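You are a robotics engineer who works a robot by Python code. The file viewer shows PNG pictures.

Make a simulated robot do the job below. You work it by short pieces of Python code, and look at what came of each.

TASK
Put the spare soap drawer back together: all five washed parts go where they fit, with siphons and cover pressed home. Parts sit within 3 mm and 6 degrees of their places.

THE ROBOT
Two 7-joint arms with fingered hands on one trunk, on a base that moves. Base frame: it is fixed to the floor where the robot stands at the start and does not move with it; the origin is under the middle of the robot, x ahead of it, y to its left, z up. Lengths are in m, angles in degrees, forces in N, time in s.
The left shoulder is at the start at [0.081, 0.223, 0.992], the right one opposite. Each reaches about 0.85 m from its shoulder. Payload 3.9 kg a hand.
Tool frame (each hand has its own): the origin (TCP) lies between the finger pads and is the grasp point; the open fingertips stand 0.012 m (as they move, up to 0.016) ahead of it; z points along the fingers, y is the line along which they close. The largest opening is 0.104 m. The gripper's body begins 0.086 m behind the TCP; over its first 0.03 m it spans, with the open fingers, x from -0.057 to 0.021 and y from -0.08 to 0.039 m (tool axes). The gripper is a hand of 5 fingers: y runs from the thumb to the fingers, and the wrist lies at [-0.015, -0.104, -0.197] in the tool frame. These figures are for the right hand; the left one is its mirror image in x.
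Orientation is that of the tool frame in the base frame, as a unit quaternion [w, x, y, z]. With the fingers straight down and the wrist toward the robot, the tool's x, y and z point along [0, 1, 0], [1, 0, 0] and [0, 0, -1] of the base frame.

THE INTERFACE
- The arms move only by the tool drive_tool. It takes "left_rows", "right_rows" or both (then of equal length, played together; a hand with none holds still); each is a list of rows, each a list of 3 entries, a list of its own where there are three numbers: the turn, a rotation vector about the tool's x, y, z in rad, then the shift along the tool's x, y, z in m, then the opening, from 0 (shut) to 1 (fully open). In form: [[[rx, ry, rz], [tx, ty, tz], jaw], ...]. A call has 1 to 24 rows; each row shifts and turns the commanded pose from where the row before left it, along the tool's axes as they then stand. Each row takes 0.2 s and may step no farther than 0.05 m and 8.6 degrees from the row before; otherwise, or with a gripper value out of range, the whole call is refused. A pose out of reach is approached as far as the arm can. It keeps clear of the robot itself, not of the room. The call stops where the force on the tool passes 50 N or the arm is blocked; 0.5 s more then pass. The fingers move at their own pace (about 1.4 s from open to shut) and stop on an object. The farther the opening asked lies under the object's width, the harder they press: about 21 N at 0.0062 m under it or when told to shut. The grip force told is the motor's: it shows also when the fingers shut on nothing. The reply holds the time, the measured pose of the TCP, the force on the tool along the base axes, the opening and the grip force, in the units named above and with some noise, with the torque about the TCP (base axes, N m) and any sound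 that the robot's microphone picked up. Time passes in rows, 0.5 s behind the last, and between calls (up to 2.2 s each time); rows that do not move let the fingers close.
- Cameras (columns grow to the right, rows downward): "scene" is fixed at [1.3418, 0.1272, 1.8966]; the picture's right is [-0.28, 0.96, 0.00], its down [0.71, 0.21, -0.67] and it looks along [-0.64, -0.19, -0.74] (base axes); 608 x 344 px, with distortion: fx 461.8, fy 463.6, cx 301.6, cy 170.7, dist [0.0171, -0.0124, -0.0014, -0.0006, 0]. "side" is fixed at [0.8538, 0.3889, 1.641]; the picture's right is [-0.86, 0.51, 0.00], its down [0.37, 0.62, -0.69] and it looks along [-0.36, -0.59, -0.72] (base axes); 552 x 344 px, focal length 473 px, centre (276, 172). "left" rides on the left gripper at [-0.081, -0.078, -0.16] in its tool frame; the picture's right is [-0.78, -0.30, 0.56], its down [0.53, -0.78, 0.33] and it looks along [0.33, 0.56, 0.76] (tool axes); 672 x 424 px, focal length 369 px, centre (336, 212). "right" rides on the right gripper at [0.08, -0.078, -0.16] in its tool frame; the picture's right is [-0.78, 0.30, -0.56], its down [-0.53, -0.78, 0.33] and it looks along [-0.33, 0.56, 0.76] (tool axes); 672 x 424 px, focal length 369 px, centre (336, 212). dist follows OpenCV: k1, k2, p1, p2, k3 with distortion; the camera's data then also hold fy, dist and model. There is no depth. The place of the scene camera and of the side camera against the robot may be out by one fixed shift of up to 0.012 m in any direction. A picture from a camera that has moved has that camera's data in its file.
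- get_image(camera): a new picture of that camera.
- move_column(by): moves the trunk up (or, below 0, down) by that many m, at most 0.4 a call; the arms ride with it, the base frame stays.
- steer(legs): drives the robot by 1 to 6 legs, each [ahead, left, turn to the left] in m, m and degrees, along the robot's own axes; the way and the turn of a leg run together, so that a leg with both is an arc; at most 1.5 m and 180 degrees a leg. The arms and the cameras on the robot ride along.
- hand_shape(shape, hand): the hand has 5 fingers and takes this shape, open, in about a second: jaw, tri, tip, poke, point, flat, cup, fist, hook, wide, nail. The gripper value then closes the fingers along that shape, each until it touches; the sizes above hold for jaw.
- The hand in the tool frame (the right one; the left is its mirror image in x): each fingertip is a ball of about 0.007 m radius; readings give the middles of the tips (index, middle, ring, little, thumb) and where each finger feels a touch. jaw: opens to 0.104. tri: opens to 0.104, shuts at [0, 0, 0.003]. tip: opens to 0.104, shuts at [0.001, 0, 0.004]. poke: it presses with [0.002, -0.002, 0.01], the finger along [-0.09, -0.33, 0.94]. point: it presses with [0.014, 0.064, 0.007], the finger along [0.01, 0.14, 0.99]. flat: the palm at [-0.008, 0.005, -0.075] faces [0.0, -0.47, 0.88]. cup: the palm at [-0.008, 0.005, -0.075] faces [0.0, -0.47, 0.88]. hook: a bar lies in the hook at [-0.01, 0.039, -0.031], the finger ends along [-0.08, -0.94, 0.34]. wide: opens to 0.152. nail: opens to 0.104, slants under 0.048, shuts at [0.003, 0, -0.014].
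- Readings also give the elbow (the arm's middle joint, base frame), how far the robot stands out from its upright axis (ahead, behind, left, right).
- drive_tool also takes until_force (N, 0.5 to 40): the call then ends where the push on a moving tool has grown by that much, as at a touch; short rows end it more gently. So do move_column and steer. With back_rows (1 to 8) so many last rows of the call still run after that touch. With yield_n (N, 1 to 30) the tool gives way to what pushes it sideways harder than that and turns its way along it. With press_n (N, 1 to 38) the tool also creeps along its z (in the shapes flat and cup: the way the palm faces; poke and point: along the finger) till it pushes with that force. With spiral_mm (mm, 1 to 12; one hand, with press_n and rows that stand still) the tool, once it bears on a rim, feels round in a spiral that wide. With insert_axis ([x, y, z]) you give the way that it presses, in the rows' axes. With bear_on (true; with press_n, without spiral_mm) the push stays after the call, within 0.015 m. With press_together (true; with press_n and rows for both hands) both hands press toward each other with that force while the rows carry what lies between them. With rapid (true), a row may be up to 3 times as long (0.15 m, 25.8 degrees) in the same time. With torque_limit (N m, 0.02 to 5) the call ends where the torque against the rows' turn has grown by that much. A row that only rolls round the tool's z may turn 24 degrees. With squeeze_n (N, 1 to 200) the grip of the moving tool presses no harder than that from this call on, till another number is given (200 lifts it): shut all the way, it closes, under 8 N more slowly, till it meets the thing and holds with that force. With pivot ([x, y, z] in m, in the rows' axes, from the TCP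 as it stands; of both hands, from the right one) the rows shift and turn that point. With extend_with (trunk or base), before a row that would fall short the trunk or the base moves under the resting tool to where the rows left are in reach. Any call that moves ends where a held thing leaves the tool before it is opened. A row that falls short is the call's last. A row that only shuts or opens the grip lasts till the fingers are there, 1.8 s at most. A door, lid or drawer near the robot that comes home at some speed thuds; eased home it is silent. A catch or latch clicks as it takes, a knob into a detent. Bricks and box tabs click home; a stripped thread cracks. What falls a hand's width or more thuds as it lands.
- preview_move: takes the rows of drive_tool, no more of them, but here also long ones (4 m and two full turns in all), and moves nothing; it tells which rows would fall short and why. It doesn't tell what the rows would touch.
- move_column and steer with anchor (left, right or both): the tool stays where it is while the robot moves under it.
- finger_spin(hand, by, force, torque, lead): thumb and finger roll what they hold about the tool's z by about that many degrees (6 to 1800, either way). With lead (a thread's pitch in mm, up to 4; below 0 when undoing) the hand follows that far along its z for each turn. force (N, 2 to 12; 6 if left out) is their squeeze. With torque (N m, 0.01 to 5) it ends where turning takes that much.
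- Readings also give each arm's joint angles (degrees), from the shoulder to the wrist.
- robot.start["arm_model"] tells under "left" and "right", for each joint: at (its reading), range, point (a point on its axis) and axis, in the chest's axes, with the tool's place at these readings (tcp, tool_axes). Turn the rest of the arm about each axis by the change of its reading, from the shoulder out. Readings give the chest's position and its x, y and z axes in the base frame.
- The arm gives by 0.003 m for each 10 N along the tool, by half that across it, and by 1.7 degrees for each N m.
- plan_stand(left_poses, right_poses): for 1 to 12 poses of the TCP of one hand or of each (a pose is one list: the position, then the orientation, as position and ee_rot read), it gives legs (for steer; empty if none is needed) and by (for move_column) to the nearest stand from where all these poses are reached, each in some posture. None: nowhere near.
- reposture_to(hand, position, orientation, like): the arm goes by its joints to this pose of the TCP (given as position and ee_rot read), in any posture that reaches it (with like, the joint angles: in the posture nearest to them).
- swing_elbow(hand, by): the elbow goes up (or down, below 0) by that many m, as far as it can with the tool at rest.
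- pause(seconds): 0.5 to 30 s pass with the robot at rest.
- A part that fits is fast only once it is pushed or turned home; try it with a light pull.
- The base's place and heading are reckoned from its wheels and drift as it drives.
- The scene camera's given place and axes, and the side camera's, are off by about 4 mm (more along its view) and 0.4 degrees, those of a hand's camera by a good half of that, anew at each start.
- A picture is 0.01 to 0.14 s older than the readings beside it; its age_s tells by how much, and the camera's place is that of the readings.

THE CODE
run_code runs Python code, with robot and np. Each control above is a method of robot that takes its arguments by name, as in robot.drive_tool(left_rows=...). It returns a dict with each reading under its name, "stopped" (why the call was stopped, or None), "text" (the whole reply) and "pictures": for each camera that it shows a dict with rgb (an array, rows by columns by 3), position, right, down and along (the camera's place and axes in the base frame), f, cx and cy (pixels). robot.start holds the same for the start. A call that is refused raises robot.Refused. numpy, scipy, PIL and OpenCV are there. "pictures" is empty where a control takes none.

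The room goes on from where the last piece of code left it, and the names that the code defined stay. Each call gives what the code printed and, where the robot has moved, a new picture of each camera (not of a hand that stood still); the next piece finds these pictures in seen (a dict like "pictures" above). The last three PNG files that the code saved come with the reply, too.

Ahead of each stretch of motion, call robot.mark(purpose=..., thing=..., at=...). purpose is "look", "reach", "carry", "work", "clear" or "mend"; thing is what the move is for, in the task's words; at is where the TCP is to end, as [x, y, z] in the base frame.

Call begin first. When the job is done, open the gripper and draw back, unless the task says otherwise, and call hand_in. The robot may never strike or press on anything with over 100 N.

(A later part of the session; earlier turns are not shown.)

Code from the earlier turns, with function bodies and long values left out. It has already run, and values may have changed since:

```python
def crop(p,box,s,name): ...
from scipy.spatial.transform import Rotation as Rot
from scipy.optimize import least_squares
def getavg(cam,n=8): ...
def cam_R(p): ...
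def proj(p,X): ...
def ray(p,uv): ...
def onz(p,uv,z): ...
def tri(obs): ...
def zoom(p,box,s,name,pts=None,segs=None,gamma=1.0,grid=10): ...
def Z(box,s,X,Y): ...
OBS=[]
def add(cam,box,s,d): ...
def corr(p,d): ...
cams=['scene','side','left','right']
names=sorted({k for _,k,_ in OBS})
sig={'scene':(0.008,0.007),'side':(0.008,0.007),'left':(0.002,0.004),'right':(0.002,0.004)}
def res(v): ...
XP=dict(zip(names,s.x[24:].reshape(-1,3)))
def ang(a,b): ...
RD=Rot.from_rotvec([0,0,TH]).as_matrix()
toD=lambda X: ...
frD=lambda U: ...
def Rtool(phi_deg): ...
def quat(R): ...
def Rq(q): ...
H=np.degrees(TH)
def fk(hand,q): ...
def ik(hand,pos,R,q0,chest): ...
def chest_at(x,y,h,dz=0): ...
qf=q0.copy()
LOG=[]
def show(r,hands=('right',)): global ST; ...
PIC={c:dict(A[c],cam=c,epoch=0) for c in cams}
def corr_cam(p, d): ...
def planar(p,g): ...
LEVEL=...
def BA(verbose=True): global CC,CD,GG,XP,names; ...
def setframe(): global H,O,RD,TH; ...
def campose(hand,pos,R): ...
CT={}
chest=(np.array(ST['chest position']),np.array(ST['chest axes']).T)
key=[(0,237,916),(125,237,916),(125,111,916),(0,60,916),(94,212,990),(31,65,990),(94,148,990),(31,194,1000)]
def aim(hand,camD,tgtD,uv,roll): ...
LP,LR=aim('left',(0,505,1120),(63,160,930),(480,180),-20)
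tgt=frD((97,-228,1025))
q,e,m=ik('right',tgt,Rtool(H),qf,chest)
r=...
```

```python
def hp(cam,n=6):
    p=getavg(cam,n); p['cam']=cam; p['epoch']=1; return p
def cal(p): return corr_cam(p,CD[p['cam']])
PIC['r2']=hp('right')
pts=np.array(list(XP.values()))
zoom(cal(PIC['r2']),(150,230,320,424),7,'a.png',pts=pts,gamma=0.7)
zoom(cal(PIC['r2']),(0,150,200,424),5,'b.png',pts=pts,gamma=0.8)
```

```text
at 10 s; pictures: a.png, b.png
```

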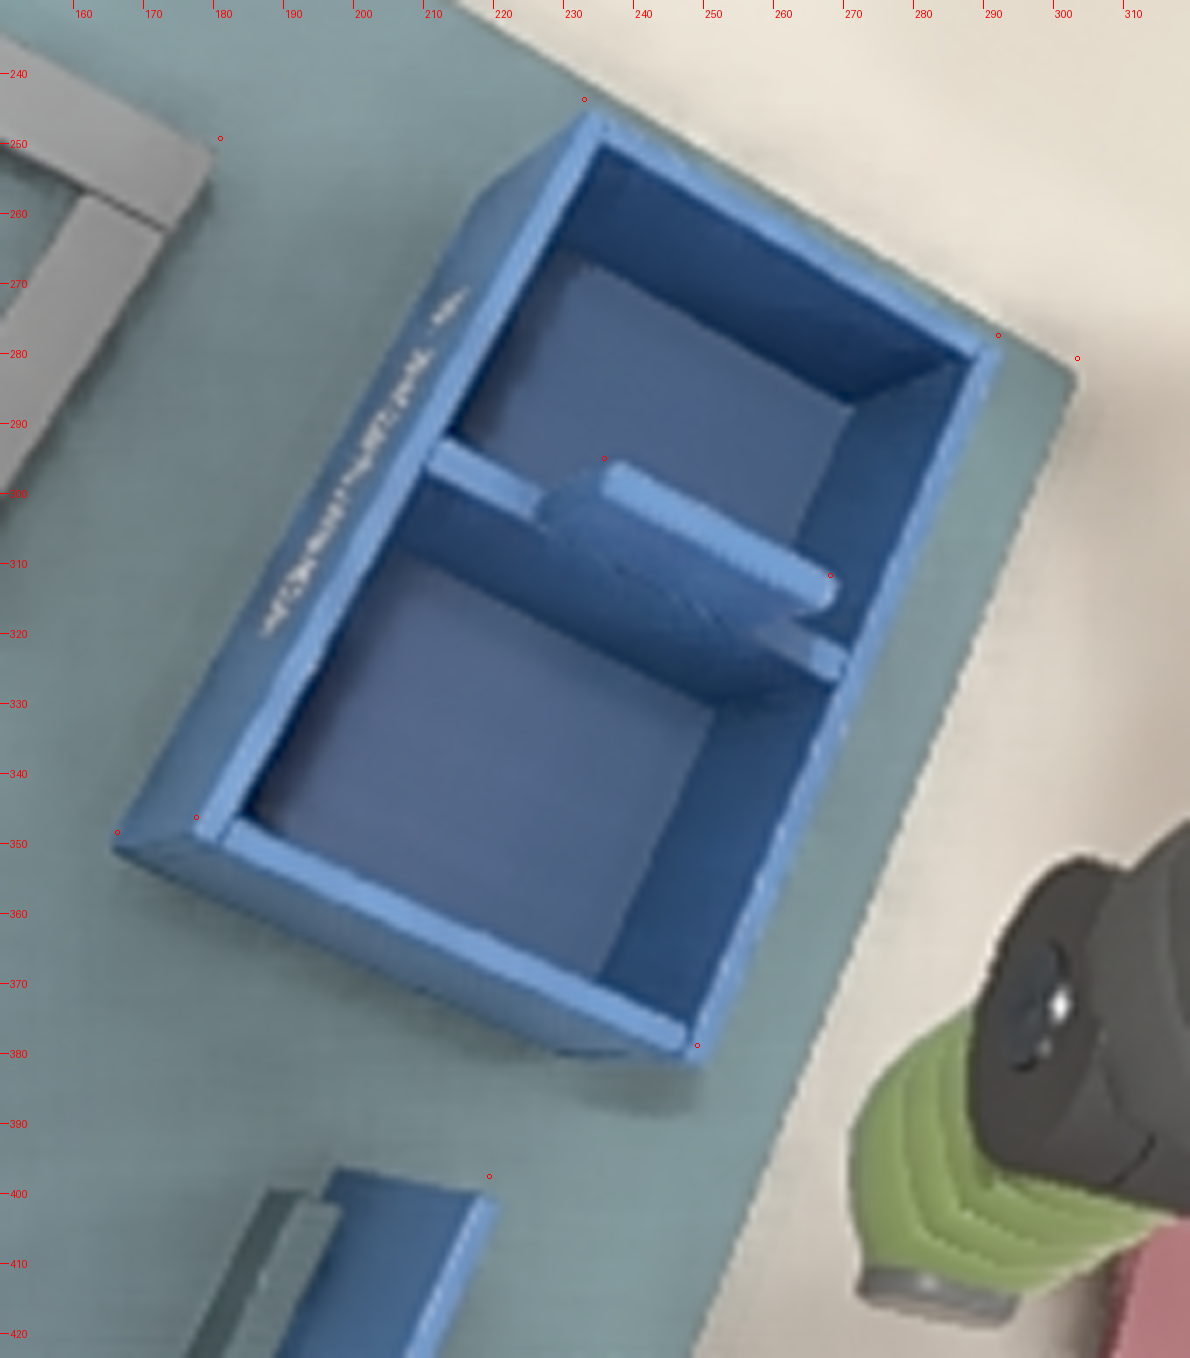

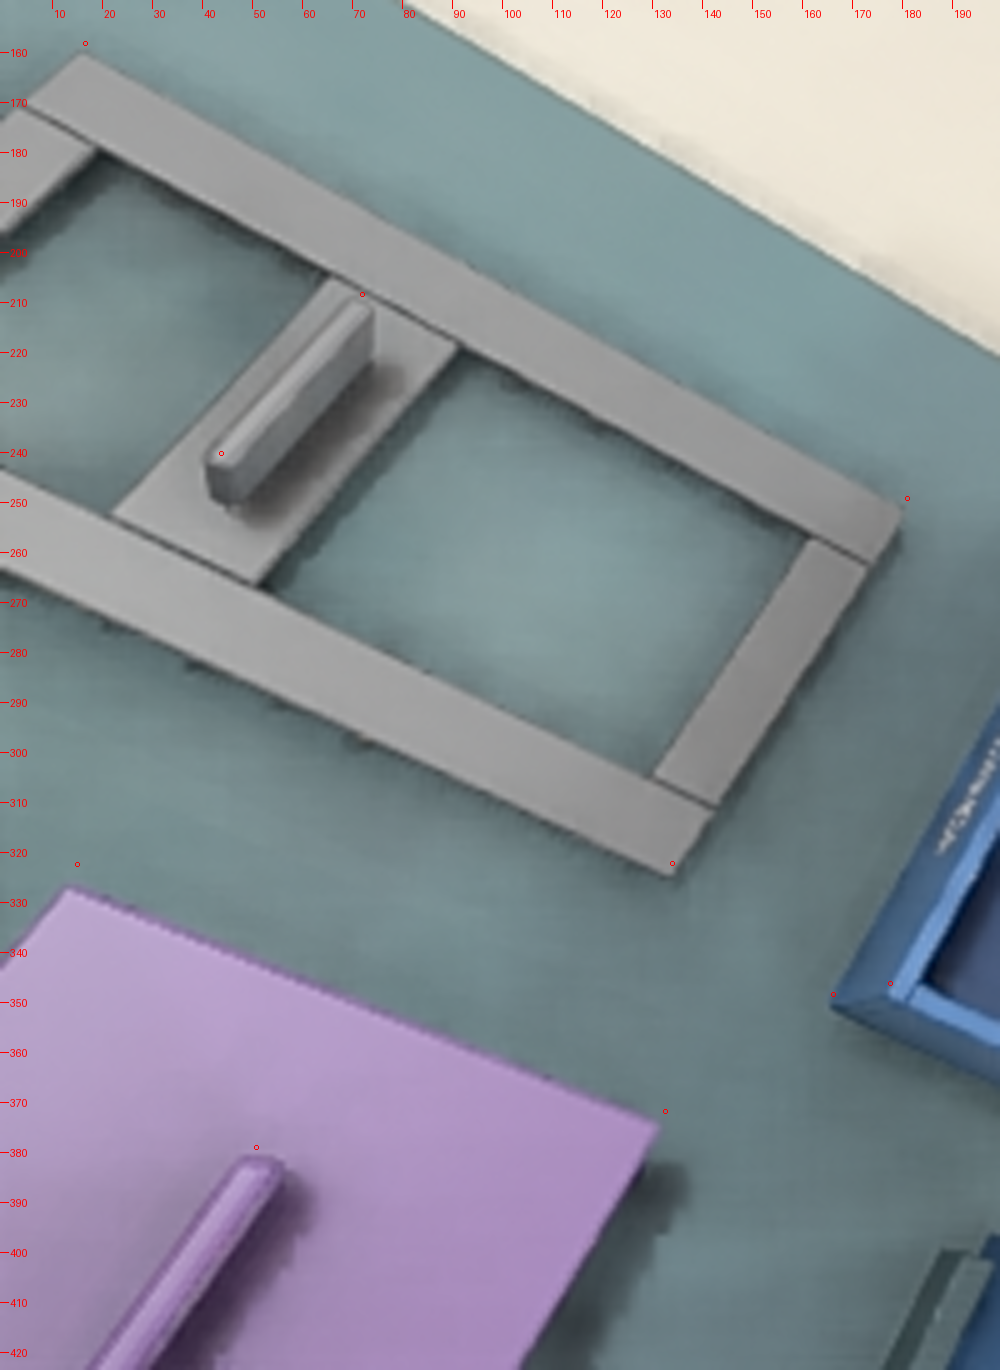

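```python
from scipy.spatial.transform import Slerp
def cur(hand='right'): return np.array(ST[hand+'_position']),Rq(ST[hand+'_ee_rot'])
def mkrows(p0,R0,poses,jaws):
    rows=[];p,R=p0,R0
    for (pn,Rn),j in zip(poses,jaws):
        rows.append([[float(x) for x in Rot.from_matrix(R.T@Rn).as_rotvec()],[float(x) for x in R.T@(pn-p)],float(np.clip(j,0,1))]); p,R=pn,Rn
    return rows
def ease(n,k=0.6):
    t=np.arange(1,n+1)/n; return (1-k)*t+k*(3*t*t-2*t**3)
def line(p0,R0,p1,R1,n,k=0.6):
    sl=Slerp([0,1],Rot.from_matrix([R0,R1])); return [(p0+(p1-p0)*s,sl(min(s,1)).as_matrix()) for s in ease(n,k)]
def chk(rows): return round(max(np.linalg.norm(r[1]) for r in rows),4),round(max(np.degrees(np.linalg.norm(r[0])) for r in rows),1)
n=12
p0,R0=cur(); pl,Rl=cur('left')
tg=frD((96,-225.5,955))
rr=mkrows(p0,R0,line(p0,R0,tg,Rtool(H),n),np.maximum(np.linspace(1,0.0,n+1)[1:]*1.0-0.0,0.3))
rl=mkrows(pl,Rl,line(pl,Rl,LP,LR,n,0.4),[1]*n)
print(chk(rr),chk(rl))
print(robot.preview_move(left_rows=rl,right_rows=rr)['text'])
```

```text
(np.float64(0.0076), np.float64(0.0)) (np.float64(0.0188), np.float64(7.2))
every row is in reach
left fingertips at the last pose, as now bent (base frame): [[0.694, 0.273, 1.032], [0.708, 0.281, 1.027], [0.721, 0.292, 1.025], [0.73, 0.313, 1.034], [0.626, 0.348, 0.973]]
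right fingertips at the last pose, as now bent (base frame): [[0.854, -0.26, 0.952], [0.859, -0.276, 0.951], [0.798, -0.306, 1.011], [0.8, -0.317, 1.017], [0.741, -0.293, 0.953]]
at 10 s; pictures: scene, side
```

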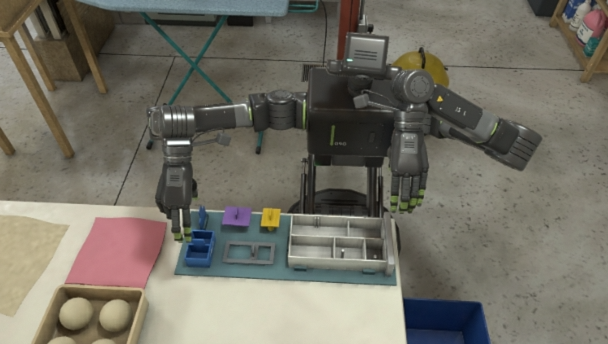

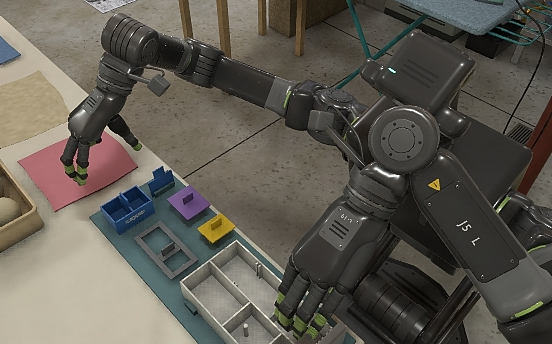

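```python
print('expected left thumb',LP+LR@np.array([0.0005,-0.0591,0.0015]))
robot.mark(purpose='reach',thing='liquid cup',at=[float(x) for x in frD((96,-225.5,917))])
r=robot.drive_tool(left_rows=rl,right_rows=rr); show(r,('left','right')); print(r['right_fingertips'])
PIC['r3']=hp('right'); PIC['l2']=hp('left')
zoom(cal(PIC['r3']),(140,170,400,424),5,'a.png',pts=pts,gamma=0.7)
zoom(cal(PIC['l2']),(370,60,630,300),5,'b.png',pts=pts,gamma=1.5)
```

```text
expected left thumb [0.6285 0.3493 0.9733]
t 13.6 stopped None
left pos [  96.9  384.5 1003.7] F [0.3, 0.9, 0.2] M [0.01, 0.03, -0.05] w 0.1035 grip 0.1 q [83.1, 61.2, -39.0, 94.4, 129.8, -71.3, -22.9]
right pos [  95.9 -226.1  953.2] F [0.0, -0.7, -0.3] M [-0.05, 0.01, 0.01] w 0.0317 grip 0.0 q [110.5, 78.4, -66.9, 108.7, 81.7, -85.4, 29.7]
[[0.0089, 0.0238, 0.0039], [-0.0089, 0.0225, 0.0035], [-0.0252, -0.007, -0.0555], [-0.0359, -0.0086, -0.0607], [0.0005, -0.0228, 0.0022]]
at 14 s; pictures: scene, right, left, side, a.png, b.png
```

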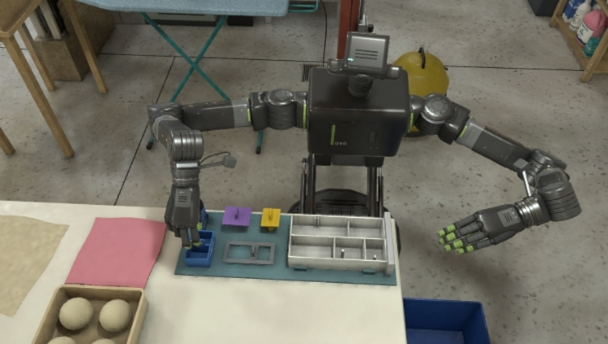

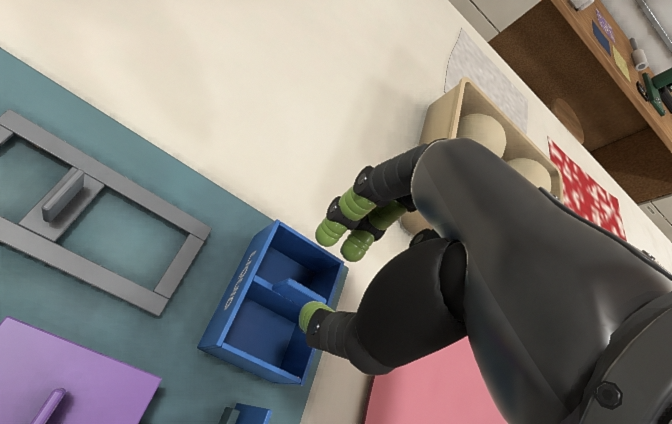

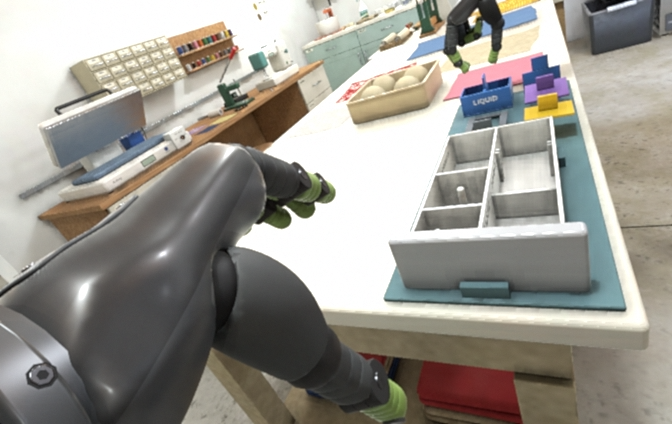

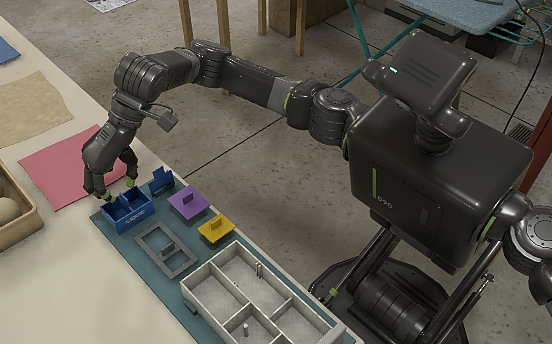

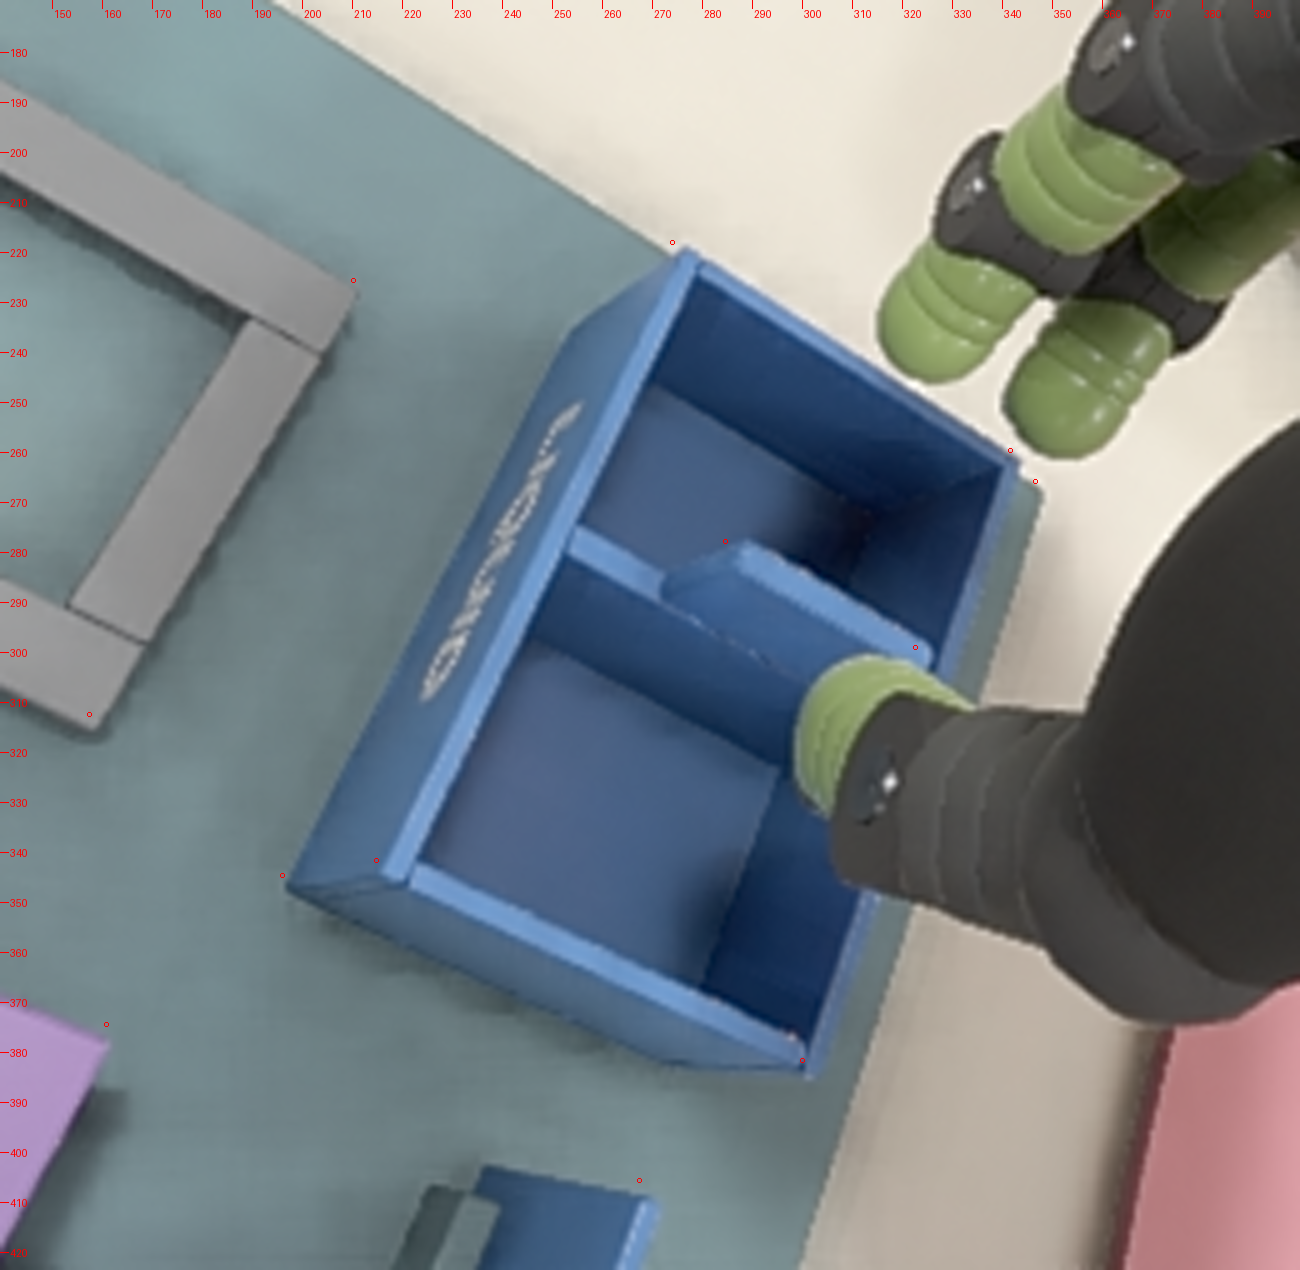

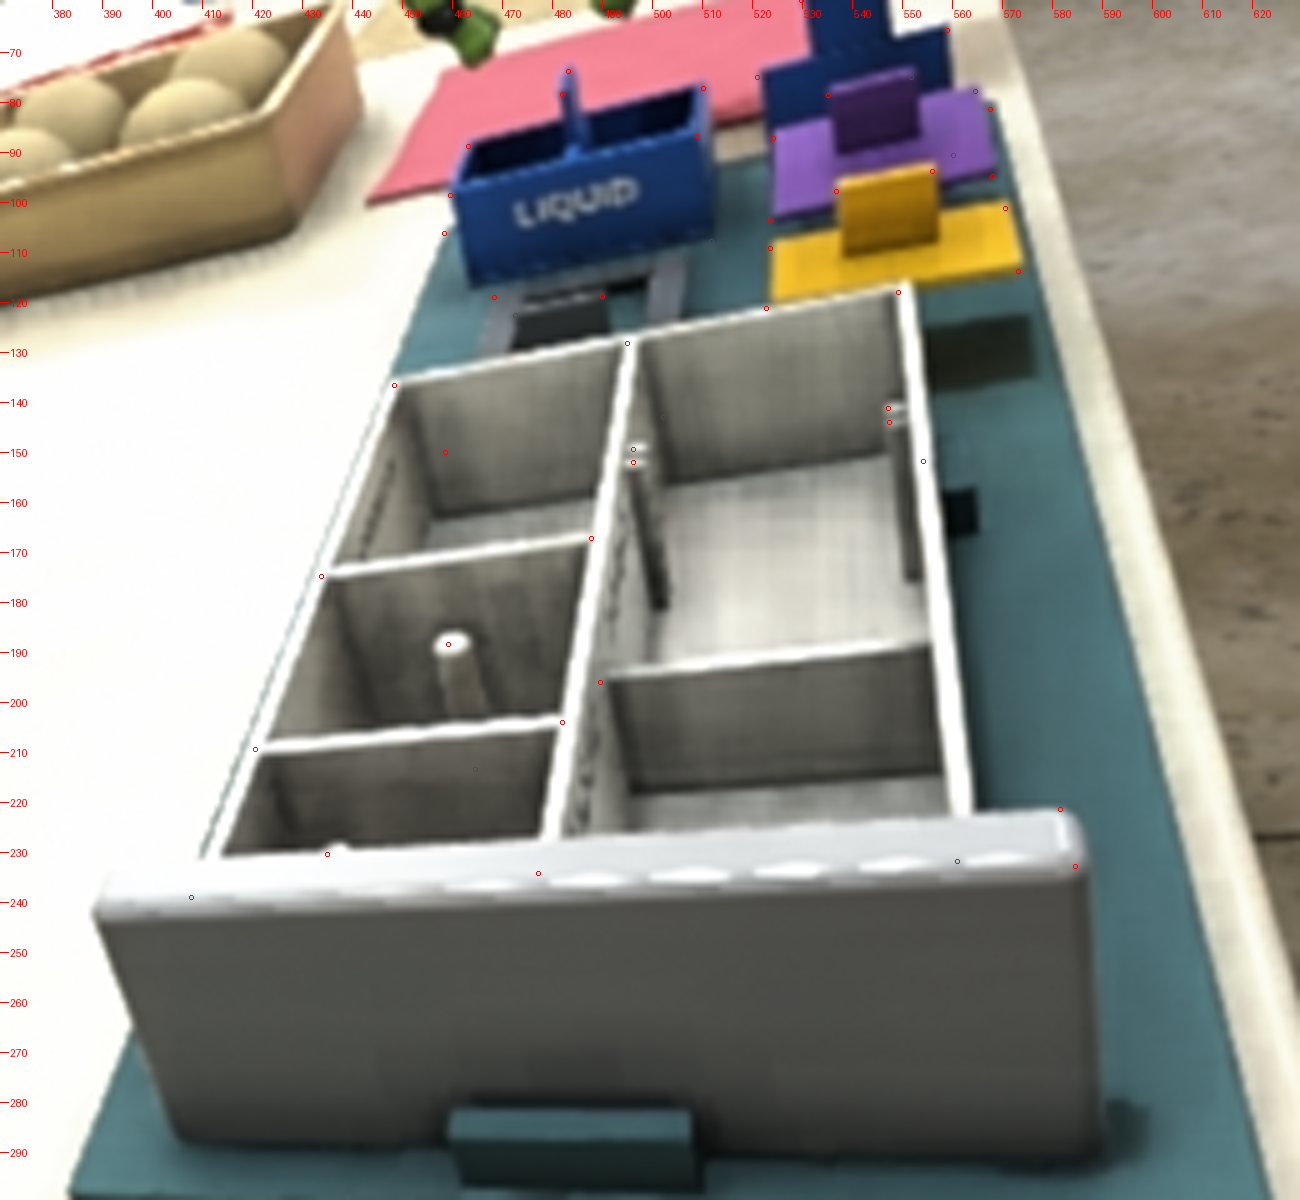

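```python
add('r2',(150,230),7,dict(uFL=(595,110),uFR=(1003,349),uNR=(701,1066),uNL=(192,832),ubNL=(110,850),utL=(610,474),utR=(833,596),mFR=(1077,373),cFR=(216,153),vpF=(490,1196)))
add('r2',(0,150),5,dict(cFL=(82,52),cNR=(672,876),ctF=(360,302),ctN=(219,463),pFL=(66,887),pFR=(660,1126),ptF=(260,1160)))
add('r3',(140,170),5,dict(uFL=(688,247),uFR=(1022,461),uNR=(812,1079),uNL=(383,877),ubNL=(286,887),utL=(741,553),utR=(928,655),mFR=(1044,492),cFR=(357,292),cNR=(95,730),pFR=(109,1043),vpF=(652,1198)))
add('l2',(370,60),5,dict(dFR=(395,383),dMR=(631,339),dNR=(905,287),dF1=(324,575),dM1=(597,535),dF2=(259,748),dM2=(567,720),post1=(451,644),rM1=(638,448),rM2=(637,461),rN1=(896,407),rN2=(897,420),yFR=(771,243),yNR=(1012,203),yNL=(1023,266),pFR=(775,131),pFL=(774,219),pNL=(997,173),uFL=(452,192),uNL=(708,135),uNR=(706,84),uFR=(470,143),vpF=(761,72),vpN=(950,27)))
import inspect
src_sig=dict(pos=0.0008,rot=0.002)
def BA():
    global XP,CC,CD,GG,names,EE
    names=sorted({k for _,k,_ in OBS if sum(kk==k for _,kk,_ in OBS)>1})
    pics=list(PIC); hps=[k for k in pics if PIC[k]['cam'] in('left','right')]
    X0=np.array([XP[k] if k in XP else tri([(PIC[c],uv) for c,kk,uv in OBS if kk==k])[0] for k in names])
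    n0=27+6*len(hps)
    idx={c:([names.index(k) for cc,k,uv in OBS if cc==c and k in names],np.array([uv for cc,k,uv in OBS if cc==c and k in names])) for c in pics}
    def build(v):
        D=dict(zip(cams,v[:24].reshape(4,6))); g=v[24:27]; E=dict(zip(hps,v[27:n0].reshape(-1,6))); Cc={}
        for k in pics:
            p=PIC[k]; q=corr_cam(p,D[p['cam']])
            if k in E: q=corr_cam(q,E[k])
            if p['epoch']==0: q=planar(q,g)
            Cc[k]=q
        return D,g,E,Cc
    def res(v):
        D,g,E,Cc=build(v); X=v[n0:].reshape(-1,3); out=[]
        for c in pics:
            i,uv=idx[c]
            if len(i): out+=list(((proj(Cc[c],X[i])-uv)/0.35).ravel())
        for c in cams: out+=list(D[c][:3]/sig[c][0])+list(D[c][3:]/sig[c][1])
        out+=list(g/np.array([.006,.006,.01]))
        for k in hps: out+=list(E[k][:3]/src_sig['pos'])+list(E[k][3:]/src_sig['rot'])
        for grp in LEVEL:
            z=X[[names.index(k) for k in grp],2]; out+=list((z-z.mean())/0.0003)
        return np.array(out)
    s=least_squares(res,np.r_[np.zeros(n0),X0.ravel()],loss='soft_l1',x_scale=0.001)
    CD,GG,EE,CC=build(s.x); XP=dict(zip(names,s.x[n0:].reshape(-1,3)))
    for k,v in CD.items(): print(k,v.round(4))
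    print(GG)
    for k,v in EE.items(): print(' ',k,v.round(4))
BA(); setframe()
for k in names: print(k,np.round(toD(XP[k]),1),max(np.abs(proj(CC[c],XP[k])[0]-uv).max() for c,kk,uv in OBS if kk==k).round(1))
for L,k in zip(LOG,['r1','r2','r3']):
    R=Rq(L['right_ee_rot']); p=np.array(L['right_position']); print(R.T@(PIC[k]['position']-p),(cam_R(PIC[k])@R).round(4).tolist())
R=Rq(robot.start['right_ee_rot']); print(R.T@(PIC['right']['position']-np.array(robot.start['right_position'])),(cam_R(PIC['right'])@R).round(4).tolist())
```

```text
scene [ 0.0061  0.0016  0.0062  0.0069 -0.0069 -0.0009]
side [-0.005   0.0034 -0.0009  0.0069 -0.0093  0.0047]
left [-0.0021 -0.0002  0.0009  0.0004  0.0026 -0.0005]
right [-0.0013  0.0003  0.0001 -0.0011 -0.0004  0.0008]
[0.0005 0.0008 0.0019]
  left [-0.0002 -0.0001 -0.0001  0.0002  0.0003  0.0013]
  right [ 0.0005 -0.0002 -0.0011 -0.0005 -0.0002 -0.0012]
  r1 [ 0.0001  0.0003 -0.0001  0.0019  0.0001  0.0012]
  l1 [-0.0002  0.0001 -0.0001 -0.      0.0003 -0.0011]
  r2 [-0.0001 -0.0002  0.0002 -0.0007 -0.0004  0.0001]
  r3 [-0.0009  0.0002  0.0008 -0.0006  0.0004  0.0001]
  l2 [ 0.0001 -0.      0.0004 -0.0001 -0.0001 -0.0002]
O [ 0.6537 -0.0826  0.    ] H 12.920921686734816
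cFL [124.6 -39.8 874.7] 0.6
cFR [ 124.3 -166.4  874.7] 0.4
cNL [ 61.9 -39.5 874.6] 0.3
cNR [  61.2 -166.7  874.5] 0.6
ctF [106.1 -91.  895. ] 1.2
ctN [ 79.7 -91.6 895.3] 0.2
dF1 [125.  111.5 915.7] 0.2
dF2 [124.7 186.4 915.9] 0.2
dFL [126.  237.2 915.9] 0.3
dFR [125.2   0.7 916. ] 0.4
dM1 [ 63.5 111.3 916. ] 0.1
dM2 [ 63.1 186.4 915.8] 0.3
dML [ 62.8 234.9 915.8] 1.0
dMR [ 63.1   1.1 916. ] 0.5
dNL [ -0.2 237.6 915.8] 0.1
dNR [ -0.1   0.5 915.8] 0.3
dbNR [ -1.8  -0.5 867.4] 0.6
fNL [-14.6 253.4 925.8] 0.4
fNR [-14.  240.4 926.6] 0.3
lwM [ 61.3 148.3 900.5] 0.1
mFR [ 160.  -281.7  865.1] 0.4
mNR [ -34.5 -281.7  865.1] 0.0
pFL [  31.3 -110.1  902. ] 1.1
pFR [  31.1 -179.9  905.6] 0.5
pNL [ -26.2 -110.5  900.9] 0.9
pNR [ -26.5 -180.   905.2] 0.3
post1 [ 94.2 133.2 905.2] 0.3
post1b [ 94.7 132.9 870.4] 0.2
post2 [106.7 211.9 905.9] 0.2
ptF [  13.8 -144.3  924.8] 0.6
ptN [  -9.  -144.7  924.8] 0.5
rM1 [ 58.4  61.7 912.5] 0.3
rM2 [ 58.1  68.8 912.5] 0.2
rN1 [  3.8  61.3 912.4] 0.1
rN2 [  3.9  68.7 912.5] 0.2
uFL [ 138.8 -196.4  906.5] 0.7
uFR [ 139.2 -253.8  906.3] 0.2
uNL [  54.6 -196.7  906.3] 1.4
uNR [  54.6 -253.5  906.2] 0.6
ubNL [  55.1 -196.3  868.7] 0.4
utL [  96.9 -211.7  928.3] 0.3
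utR [  97.  -238.3  928.7] 0.7
vbN [ -20.7 -235.5  867. ] 0.4
vpF [  36.5 -237.4  910.4] 0.6
vpN [ -21.7 -237.8  909.6] 0.5
vtF [  20.2 -238.1  932.2] 0.8
vtN [  -5.2 -238.9  932.1] 0.2
yFL [ 31.3 -32.8 904.8] 0.5
yFR [ 31.1 -79.2 904.8] 0.5
yNL [-27.2 -32.8 902.1] 0.5
yNR [-27.5 -79.2 902.3] 0.3
ytF [ 12.3 -55.9 925.4] 1.0
ytN [-10.7 -56.6 925. ] 0.7
[ 0.0813 -0.076  -0.1607] [[-0.777, 0.293, -0.5571], [-0.5333, -0.7765, 0.3355], [-0.3343, 0.5578, 0.7597]]
[ 0.0813 -0.077  -0.1598] [[-0.7768, 0.2961, -0.5558], [-0.5346, -0.7765, 0.3336], [-0.3328, 0.5563, 0.7615]]
[ 0.0823 -0.0773 -0.163 ] [[-0.7763, 0.297, -0.556], [-0.5358, -0.7755, 0.3339], [-0.332, 0.5571, 0.7612]]
[ 0.0817 -0.0769 -0.1585] [[-0.7751, 0.2978, -0.5572], [-0.5364, -0.7763, 0.3312], [-0.3339, 0.5556, 0.7614]]
at 14 s; pictures: none, as the robot has not moved
```

```python
print('cam disp',(PIC['r3']['position']-PIC['r2']['position'])@RD*1000,'cmd',(tg-p0)@RD*1000)
print('cam rot',np.degrees(Rot.from_matrix(cam_R(PIC['r3']).T@cam_R(PIC['r2'])).as_rotvec()))
Rc=Rq(quat(Rtool(12.966)))
print('cam in commanded tool',Rc.T@(PIC['r2']['position']-tgt),(cam_R(PIC['r2'])@Rc).round(4).tolist())
print('cam in commanded tool',Rc.T@(PIC['r3']['position']-(tgt+tg-p0)),(cam_R(PIC['r3'])@Rc).round(4).tolist())
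Ms=[];ts=[]
for L,k in zip(LOG+[robot.start],['r1','r2','r3','right']):
    R=Rq(L['right_ee_rot']); ts.append(R.T@(PIC[k]['position']-np.array(L['right_position']))); Ms.append(cam_R(PIC[k])@R)
CT['right']=(np.mean(ts,0),Rot.from_matrix(Ms).mean().as_matrix()); print(CT['right'])
toolcam=dict(position=CT['right'][0],right=CT['right'][1][0],down=CT['right'][1][1],along=CT['right'][1][2],f=368.6,cx=336.,cy=212.,rgb=PIC['r3']['rgb'])
tips=np.array([[0.0083,0.023,0.0037],[-0.0088,0.023,0.0037],[0,-0.023,0.0027]])
print(proj(toolcam,tips),proj(corr_cam(toolcam,CD['right']),tips))
segs=[]
for t in tips:
    d=t-toolcam['position']; d/=np.linalg.norm(d); a=np.cross(d,[0,0,1]); a/=np.linalg.norm(a); b=np.cross(d,a)
    c=[t+0.007*(a*np.cos(w)+b*np.sin(w)) for w in np.linspace(0,2*np.pi,25)]; segs+=list(zip(c[:-1],c[1:]))
zoom(corr_cam(toolcam,CD['right']),(280,190,400,360),8,'a.png',segs=segs,gamma=0.7)
```

```text
cam disp [  1.0957   4.7759 -68.7   ] cmd [ -0.0008   3.3415 -70.3   ]
cam rot [-0.1033  0.204  -0.4848]
cam in commanded tool [ 0.0803 -0.0786 -0.1599] [[-0.7745, 0.299, -0.5574], [-0.5388, -0.7735, 0.3337], [-0.3314, 0.5588, 0.7602]]
cam in commanded tool [ 0.0818 -0.0775 -0.1615] [[-0.7765, 0.2946, -0.557], [-0.5325, -0.7794, 0.3302], [-0.3368, 0.553, 0.7621]]
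(array([ 0.0817, -0.0768, -0.1605]), array([[-0.7763,  0.296 , -0.5565],
       [-0.535 , -0.7762,  0.3335],
       [-0.3333,  0.5567,  0.7609]]))
[[327.1868 241.7451]
 [350.6528 256.9489]
 [312.5963 326.5314]] [[329.3453 241.5981]
 [352.7488 256.8456]
 [314.9718 326.3855]]
at 14 s; pictures: a.png
```

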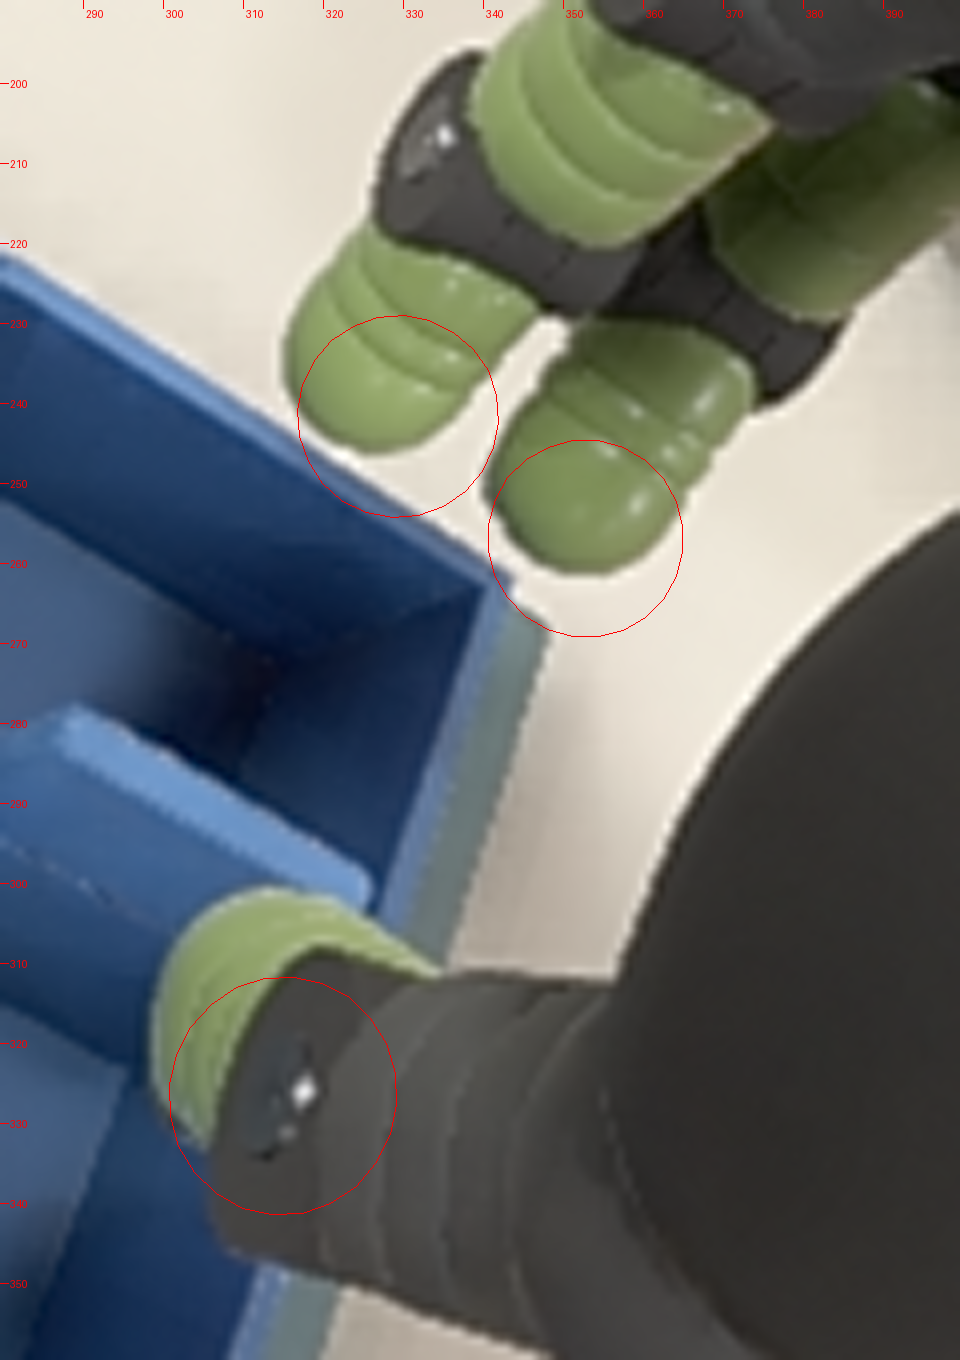

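```python
def balls(cam,centres,r=0.007):
    segs=[]
    for t in centres:
        d=t-cam['position']; d/=np.linalg.norm(d); a=np.cross(d,[0,0,1]); a/=np.linalg.norm(a); b=np.cross(d,a)
        c=[t+r*(a*np.cos(w)+b*np.sin(w)) for w in np.linspace(0,2*np.pi,25)]; segs+=list(zip(c[:-1],c[1:]))
    return segs
def tool_from_cam(c,hand='right'):
    R=cam_R(c).T@CT[hand][1]; return np.array(c['position'])-R@CT[hand][0],R
pt,Rt=tool_from_cam(PIC['r3']); print(toD(pt))
W=[pt+Rt@t for t in tips]
def fixed(cam,n=6):
    p=getavg(cam,n); q=dict(CC[cam]); q['rgb']=p['rgb']; return q
sd=fixed('side'); sc=fixed('scene')
zoom(CC['l2'],(440,30,520,110),12,'a.png',segs=balls(CC['l2'],W),gamma=1)
zoom(sd,(75,150,155,230),12,'b.png',segs=balls(sd,W),gamma=0.7)
zoom(sc,(165,215,225,275),14,'c.png',segs=balls(sc,W),gamma=0.7)
```

```text
[  96.3442 -226.0507  955.5985]
at 14 s; pictures: a.png, b.png, c.png
```

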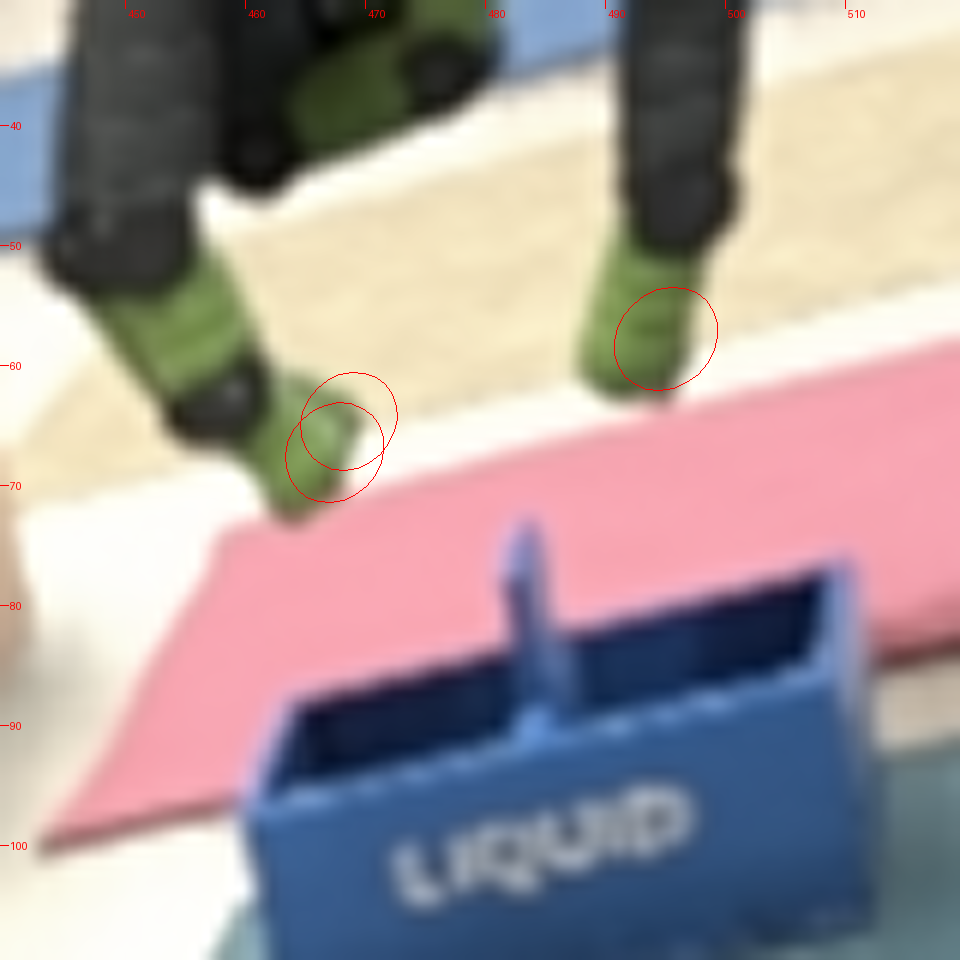

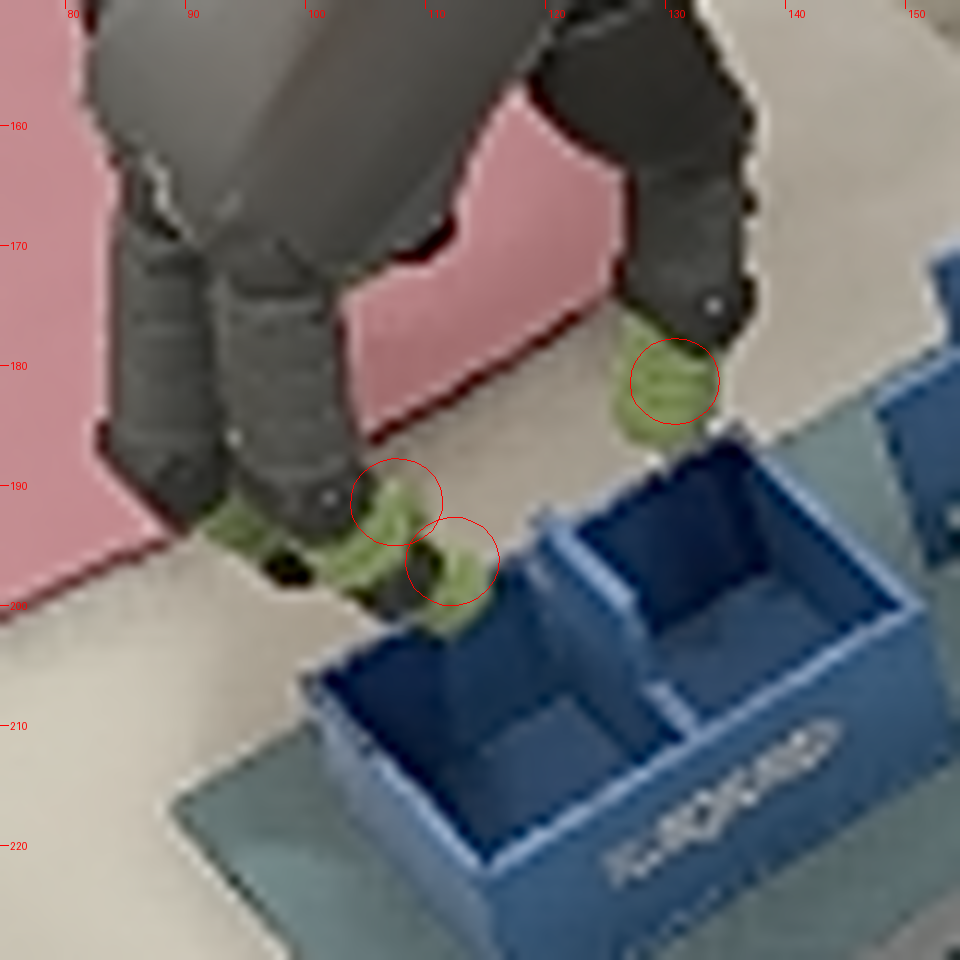

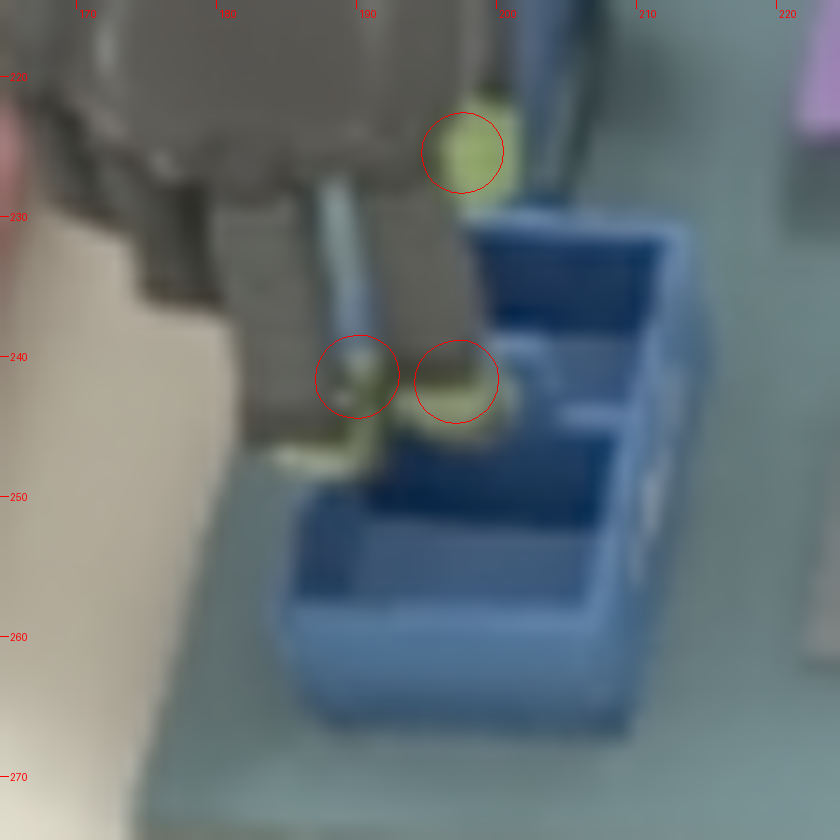

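```python
TIPOBS=[]
def addtip(pic,box,s,i,XY): TIPOBS.append((pic,W[i],Z(box,s,*XY)))
addtip('r3',(280,190),8,0,(375,362)); addtip('r3',(280,190),8,1,(582,478))
addtip('l2',(440,30),12,0,(303,472)); addtip('l2',(440,30),12,2,(635,352))
addtip('side',(75,150),12,2,(662,400)); addtip('side',(75,150),12,0,(452,592)); addtip('scene',(165,215),14,2,(483,165))
sig['left']=sig['right']=(0.003,0.004)
def BA():
    global XP,CC,CD,GG,names,EE
    names=sorted({k for _,k,_ in OBS if sum(kk==k for _,kk,_ in OBS)>1})
    pics=list(PIC); hps=[k for k in pics if PIC[k]['cam'] in('left','right')]
    X0=np.array([XP[k] if k in XP else tri([(PIC[c],uv) for c,kk,uv in OBS if kk==k])[0] for k in names])
    n0=27+6*len(hps)
    idx={c:([names.index(k) for cc,k,uv in OBS if cc==c and k in names],np.array([uv for cc,k,uv in OBS if cc==c and k in names])) for c in pics}
    def build(v):
        D=dict(zip(cams,v[:24].reshape(4,6))); g=v[24:27]; E=dict(zip(hps,v[27:n0].reshape(-1,6))); Cc={}
        for k in pics:
            p=PIC[k]; q=corr_cam(p,D[p['cam']])
            if k in E: q=corr_cam(q,E[k])
            if p['epoch']==0: q=planar(q,g)
            Cc[k]=q
        return D,g,E,Cc
    def res(v):
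        D,g,E,Cc=build(v); X=v[n0:].reshape(-1,3); out=[]
        for c in pics:
            i,uv=idx[c]
            if len(i): out+=list(((proj(Cc[c],X[i])-uv)/0.35).ravel())
        for c in cams: out+=list(D[c][:3]/sig[c][0])+list(D[c][3:]/sig[c][1])
        out+=list(g/np.array([.006,.006,.01]))
        for k in hps: out+=list(E[k][:3]/src_sig['pos'])+list(E[k][3:]/src_sig['rot'])
        for grp in LEVEL:
            z=X[[names.index(k) for k in grp],2]; out+=list((z-z.mean())/0.0003)
        for pic,Xw,uv in TIPOBS: out+=list((proj(Cc[pic],Xw)[0]-uv)/(1.0 if pic[0]=='r' else 0.5))
        return np.array(out)
    s=least_squares(res,np.r_[np.zeros(n0),X0.ravel()],loss='soft_l1',x_scale=0.001)
    CD,GG,EE,CC=build(s.x); XP=dict(zip(names,s.x[n0:].reshape(-1,3)))
    for k,v in CD.items(): print(k,v.round(4))
    print(GG)
    for k,v in EE.items(): print(' ',k,v.round(4))
    for pic,Xw,uv in TIPOBS: print(pic,(proj(CC[pic],Xw)[0]-uv).round(1))
BA(); setframe()
for k in names: print(k,np.round(toD(XP[k]),1),max(np.abs(proj(CC[c],XP[k])[0]-uv).max() for c,kk,uv in OBS if kk==k).round(1))
print('tool now',toD(pt),toD(ST['right_position']))
```

```text
scene [ 0.0033  0.001   0.0021  0.006  -0.0077 -0.0032]
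side [-0.0058  0.0015 -0.0028  0.0067 -0.0105  0.0021]
left [-0.0013  0.0001 -0.0012 -0.0011  0.0007 -0.0025]
right [ 0.      0.0037 -0.0018  0.0005 -0.0021 -0.0007]
[-0.0008  0.0006  0.0013]
  left [-0.0002 -0.     -0.0004  0.0001  0.0004  0.0012]
  right [ 0.0007 -0.0004 -0.001  -0.001  -0.0004 -0.0013]
  r1 [ 0.0001  0.0002 -0.0005  0.0022  0.0002  0.0009]
  l1 [-0.0001  0.0004 -0.0004  0.0003 -0.0001 -0.0018]
  r2 [-0.     -0.0001  0.0003 -0.0003 -0.0007  0.0001]
  r3 [-0.0008  0.0004  0.0012 -0.0001  0.0004  0.0001]
  l2 [ 0.0002 -0.0004  0.001  -0.0008 -0.0002 -0.0002]
r3 [ 1.5 -0.7]
r3 [-1.   0.2]
l2 [ 0.6 -0.5]
l2 [0.4 0.1]
side [0.5 0.2]
side [-0.4 -0.7]
scene [-0.4  0.3]
O [ 0.6515 -0.0846  0.    ] H 12.720770804937004
cFL [124.8 -40.6 874.2] 0.6
cFR [ 124.6 -167.7  874.3] 0.4
cNL [ 61.8 -40.2 874.1] 0.3
cNR [  61.2 -168.   874.1] 0.6
ctF [106.2 -92.  894.6] 1.2
ctN [ 79.7 -92.6 895. ] 0.2
dF1 [125.2 111.4 915.3] 0.3
dF2 [124.9 186.6 915.4] 0.2
dFL [126.2 237.6 915.5] 0.2
dFR [125.4   0.2 915.6] 0.5
dM1 [ 63.4 111.2 915.6] 0.2
dM2 [ 63.  186.6 915.3] 0.3
dML [ 62.7 235.3 915.4] 1.0
dMR [ 63.    0.5 915.6] 0.5
dNL [ -0.5 238.  915.4] 0.1
dNR [ -0.4  -0.1 915.5] 0.4
dbNR [ -2.2  -1.2 866.8] 0.6
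fNL [-15.  253.9 925.5] 0.4
fNR [-14.4 240.9 926.2] 0.3
lwM [ 61.3 148.4 900. ] 0.1
mFR [ 160.5 -283.5  864.8] 0.4
mNR [ -34.9 -283.6  864.8] 0.1
pFL [  31.1 -111.2  901.6] 1.1
pFR [  31.  -181.2  905.3] 0.5
pNL [ -26.7 -111.7  900.5] 0.9
pNR [ -26.9 -181.4  904.9] 0.3
post1 [ 94.3 133.2 904.7] 0.3
post1b [ 94.8 132.9 869.7] 0.2
post2 [106.9 212.2 905.4] 0.2
ptF [  13.6 -145.5  924.6] 0.6
ptN [  -9.3 -146.   924.6] 0.5
rM1 [ 58.3  61.4 912.1] 0.3
rM2 [ 58.1  68.5 912.1] 0.2
rN1 [  3.4  61.  912. ] 0.2
rN2 [  3.5  68.5 912. ] 0.2
uFL [ 139.1 -197.8  906.4] 0.8
uFR [ 139.6 -255.4  906.2] 0.2
uNL [  54.6 -198.1  906.2] 1.5
uNR [  54.6 -255.2  906.1] 0.6
ubNL [  55.1 -197.8  868.3] 0.3
utL [  97.1 -213.1  928.2] 0.3
utR [  97.2 -239.9  928.6] 0.8
vbN [ -21.  -237.2  866.6] 0.4
vpF [  36.4 -239.   910.2] 0.6
vpN [ -22.1 -239.4  909.4] 0.5
vtF [  20.  -239.7  932.2] 0.8
vtN [  -5.4 -240.6  932. ] 0.2
yFL [ 31.1 -33.5 904.4] 0.5
yFR [ 30.9 -80.1 904.4] 0.5
yNL [-27.7 -33.6 901.6] 0.5
yNR [-28.  -80.2 901.9] 0.4
ytF [ 12.  -56.7 925.1] 1.0
ytN [-11.  -57.4 924.7] 0.7
tool now [  99.7066 -224.203   955.5985] [ 100.1121 -225.1211  953.2   ]
at 14 s; pictures: none, as the robot has not moved
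```

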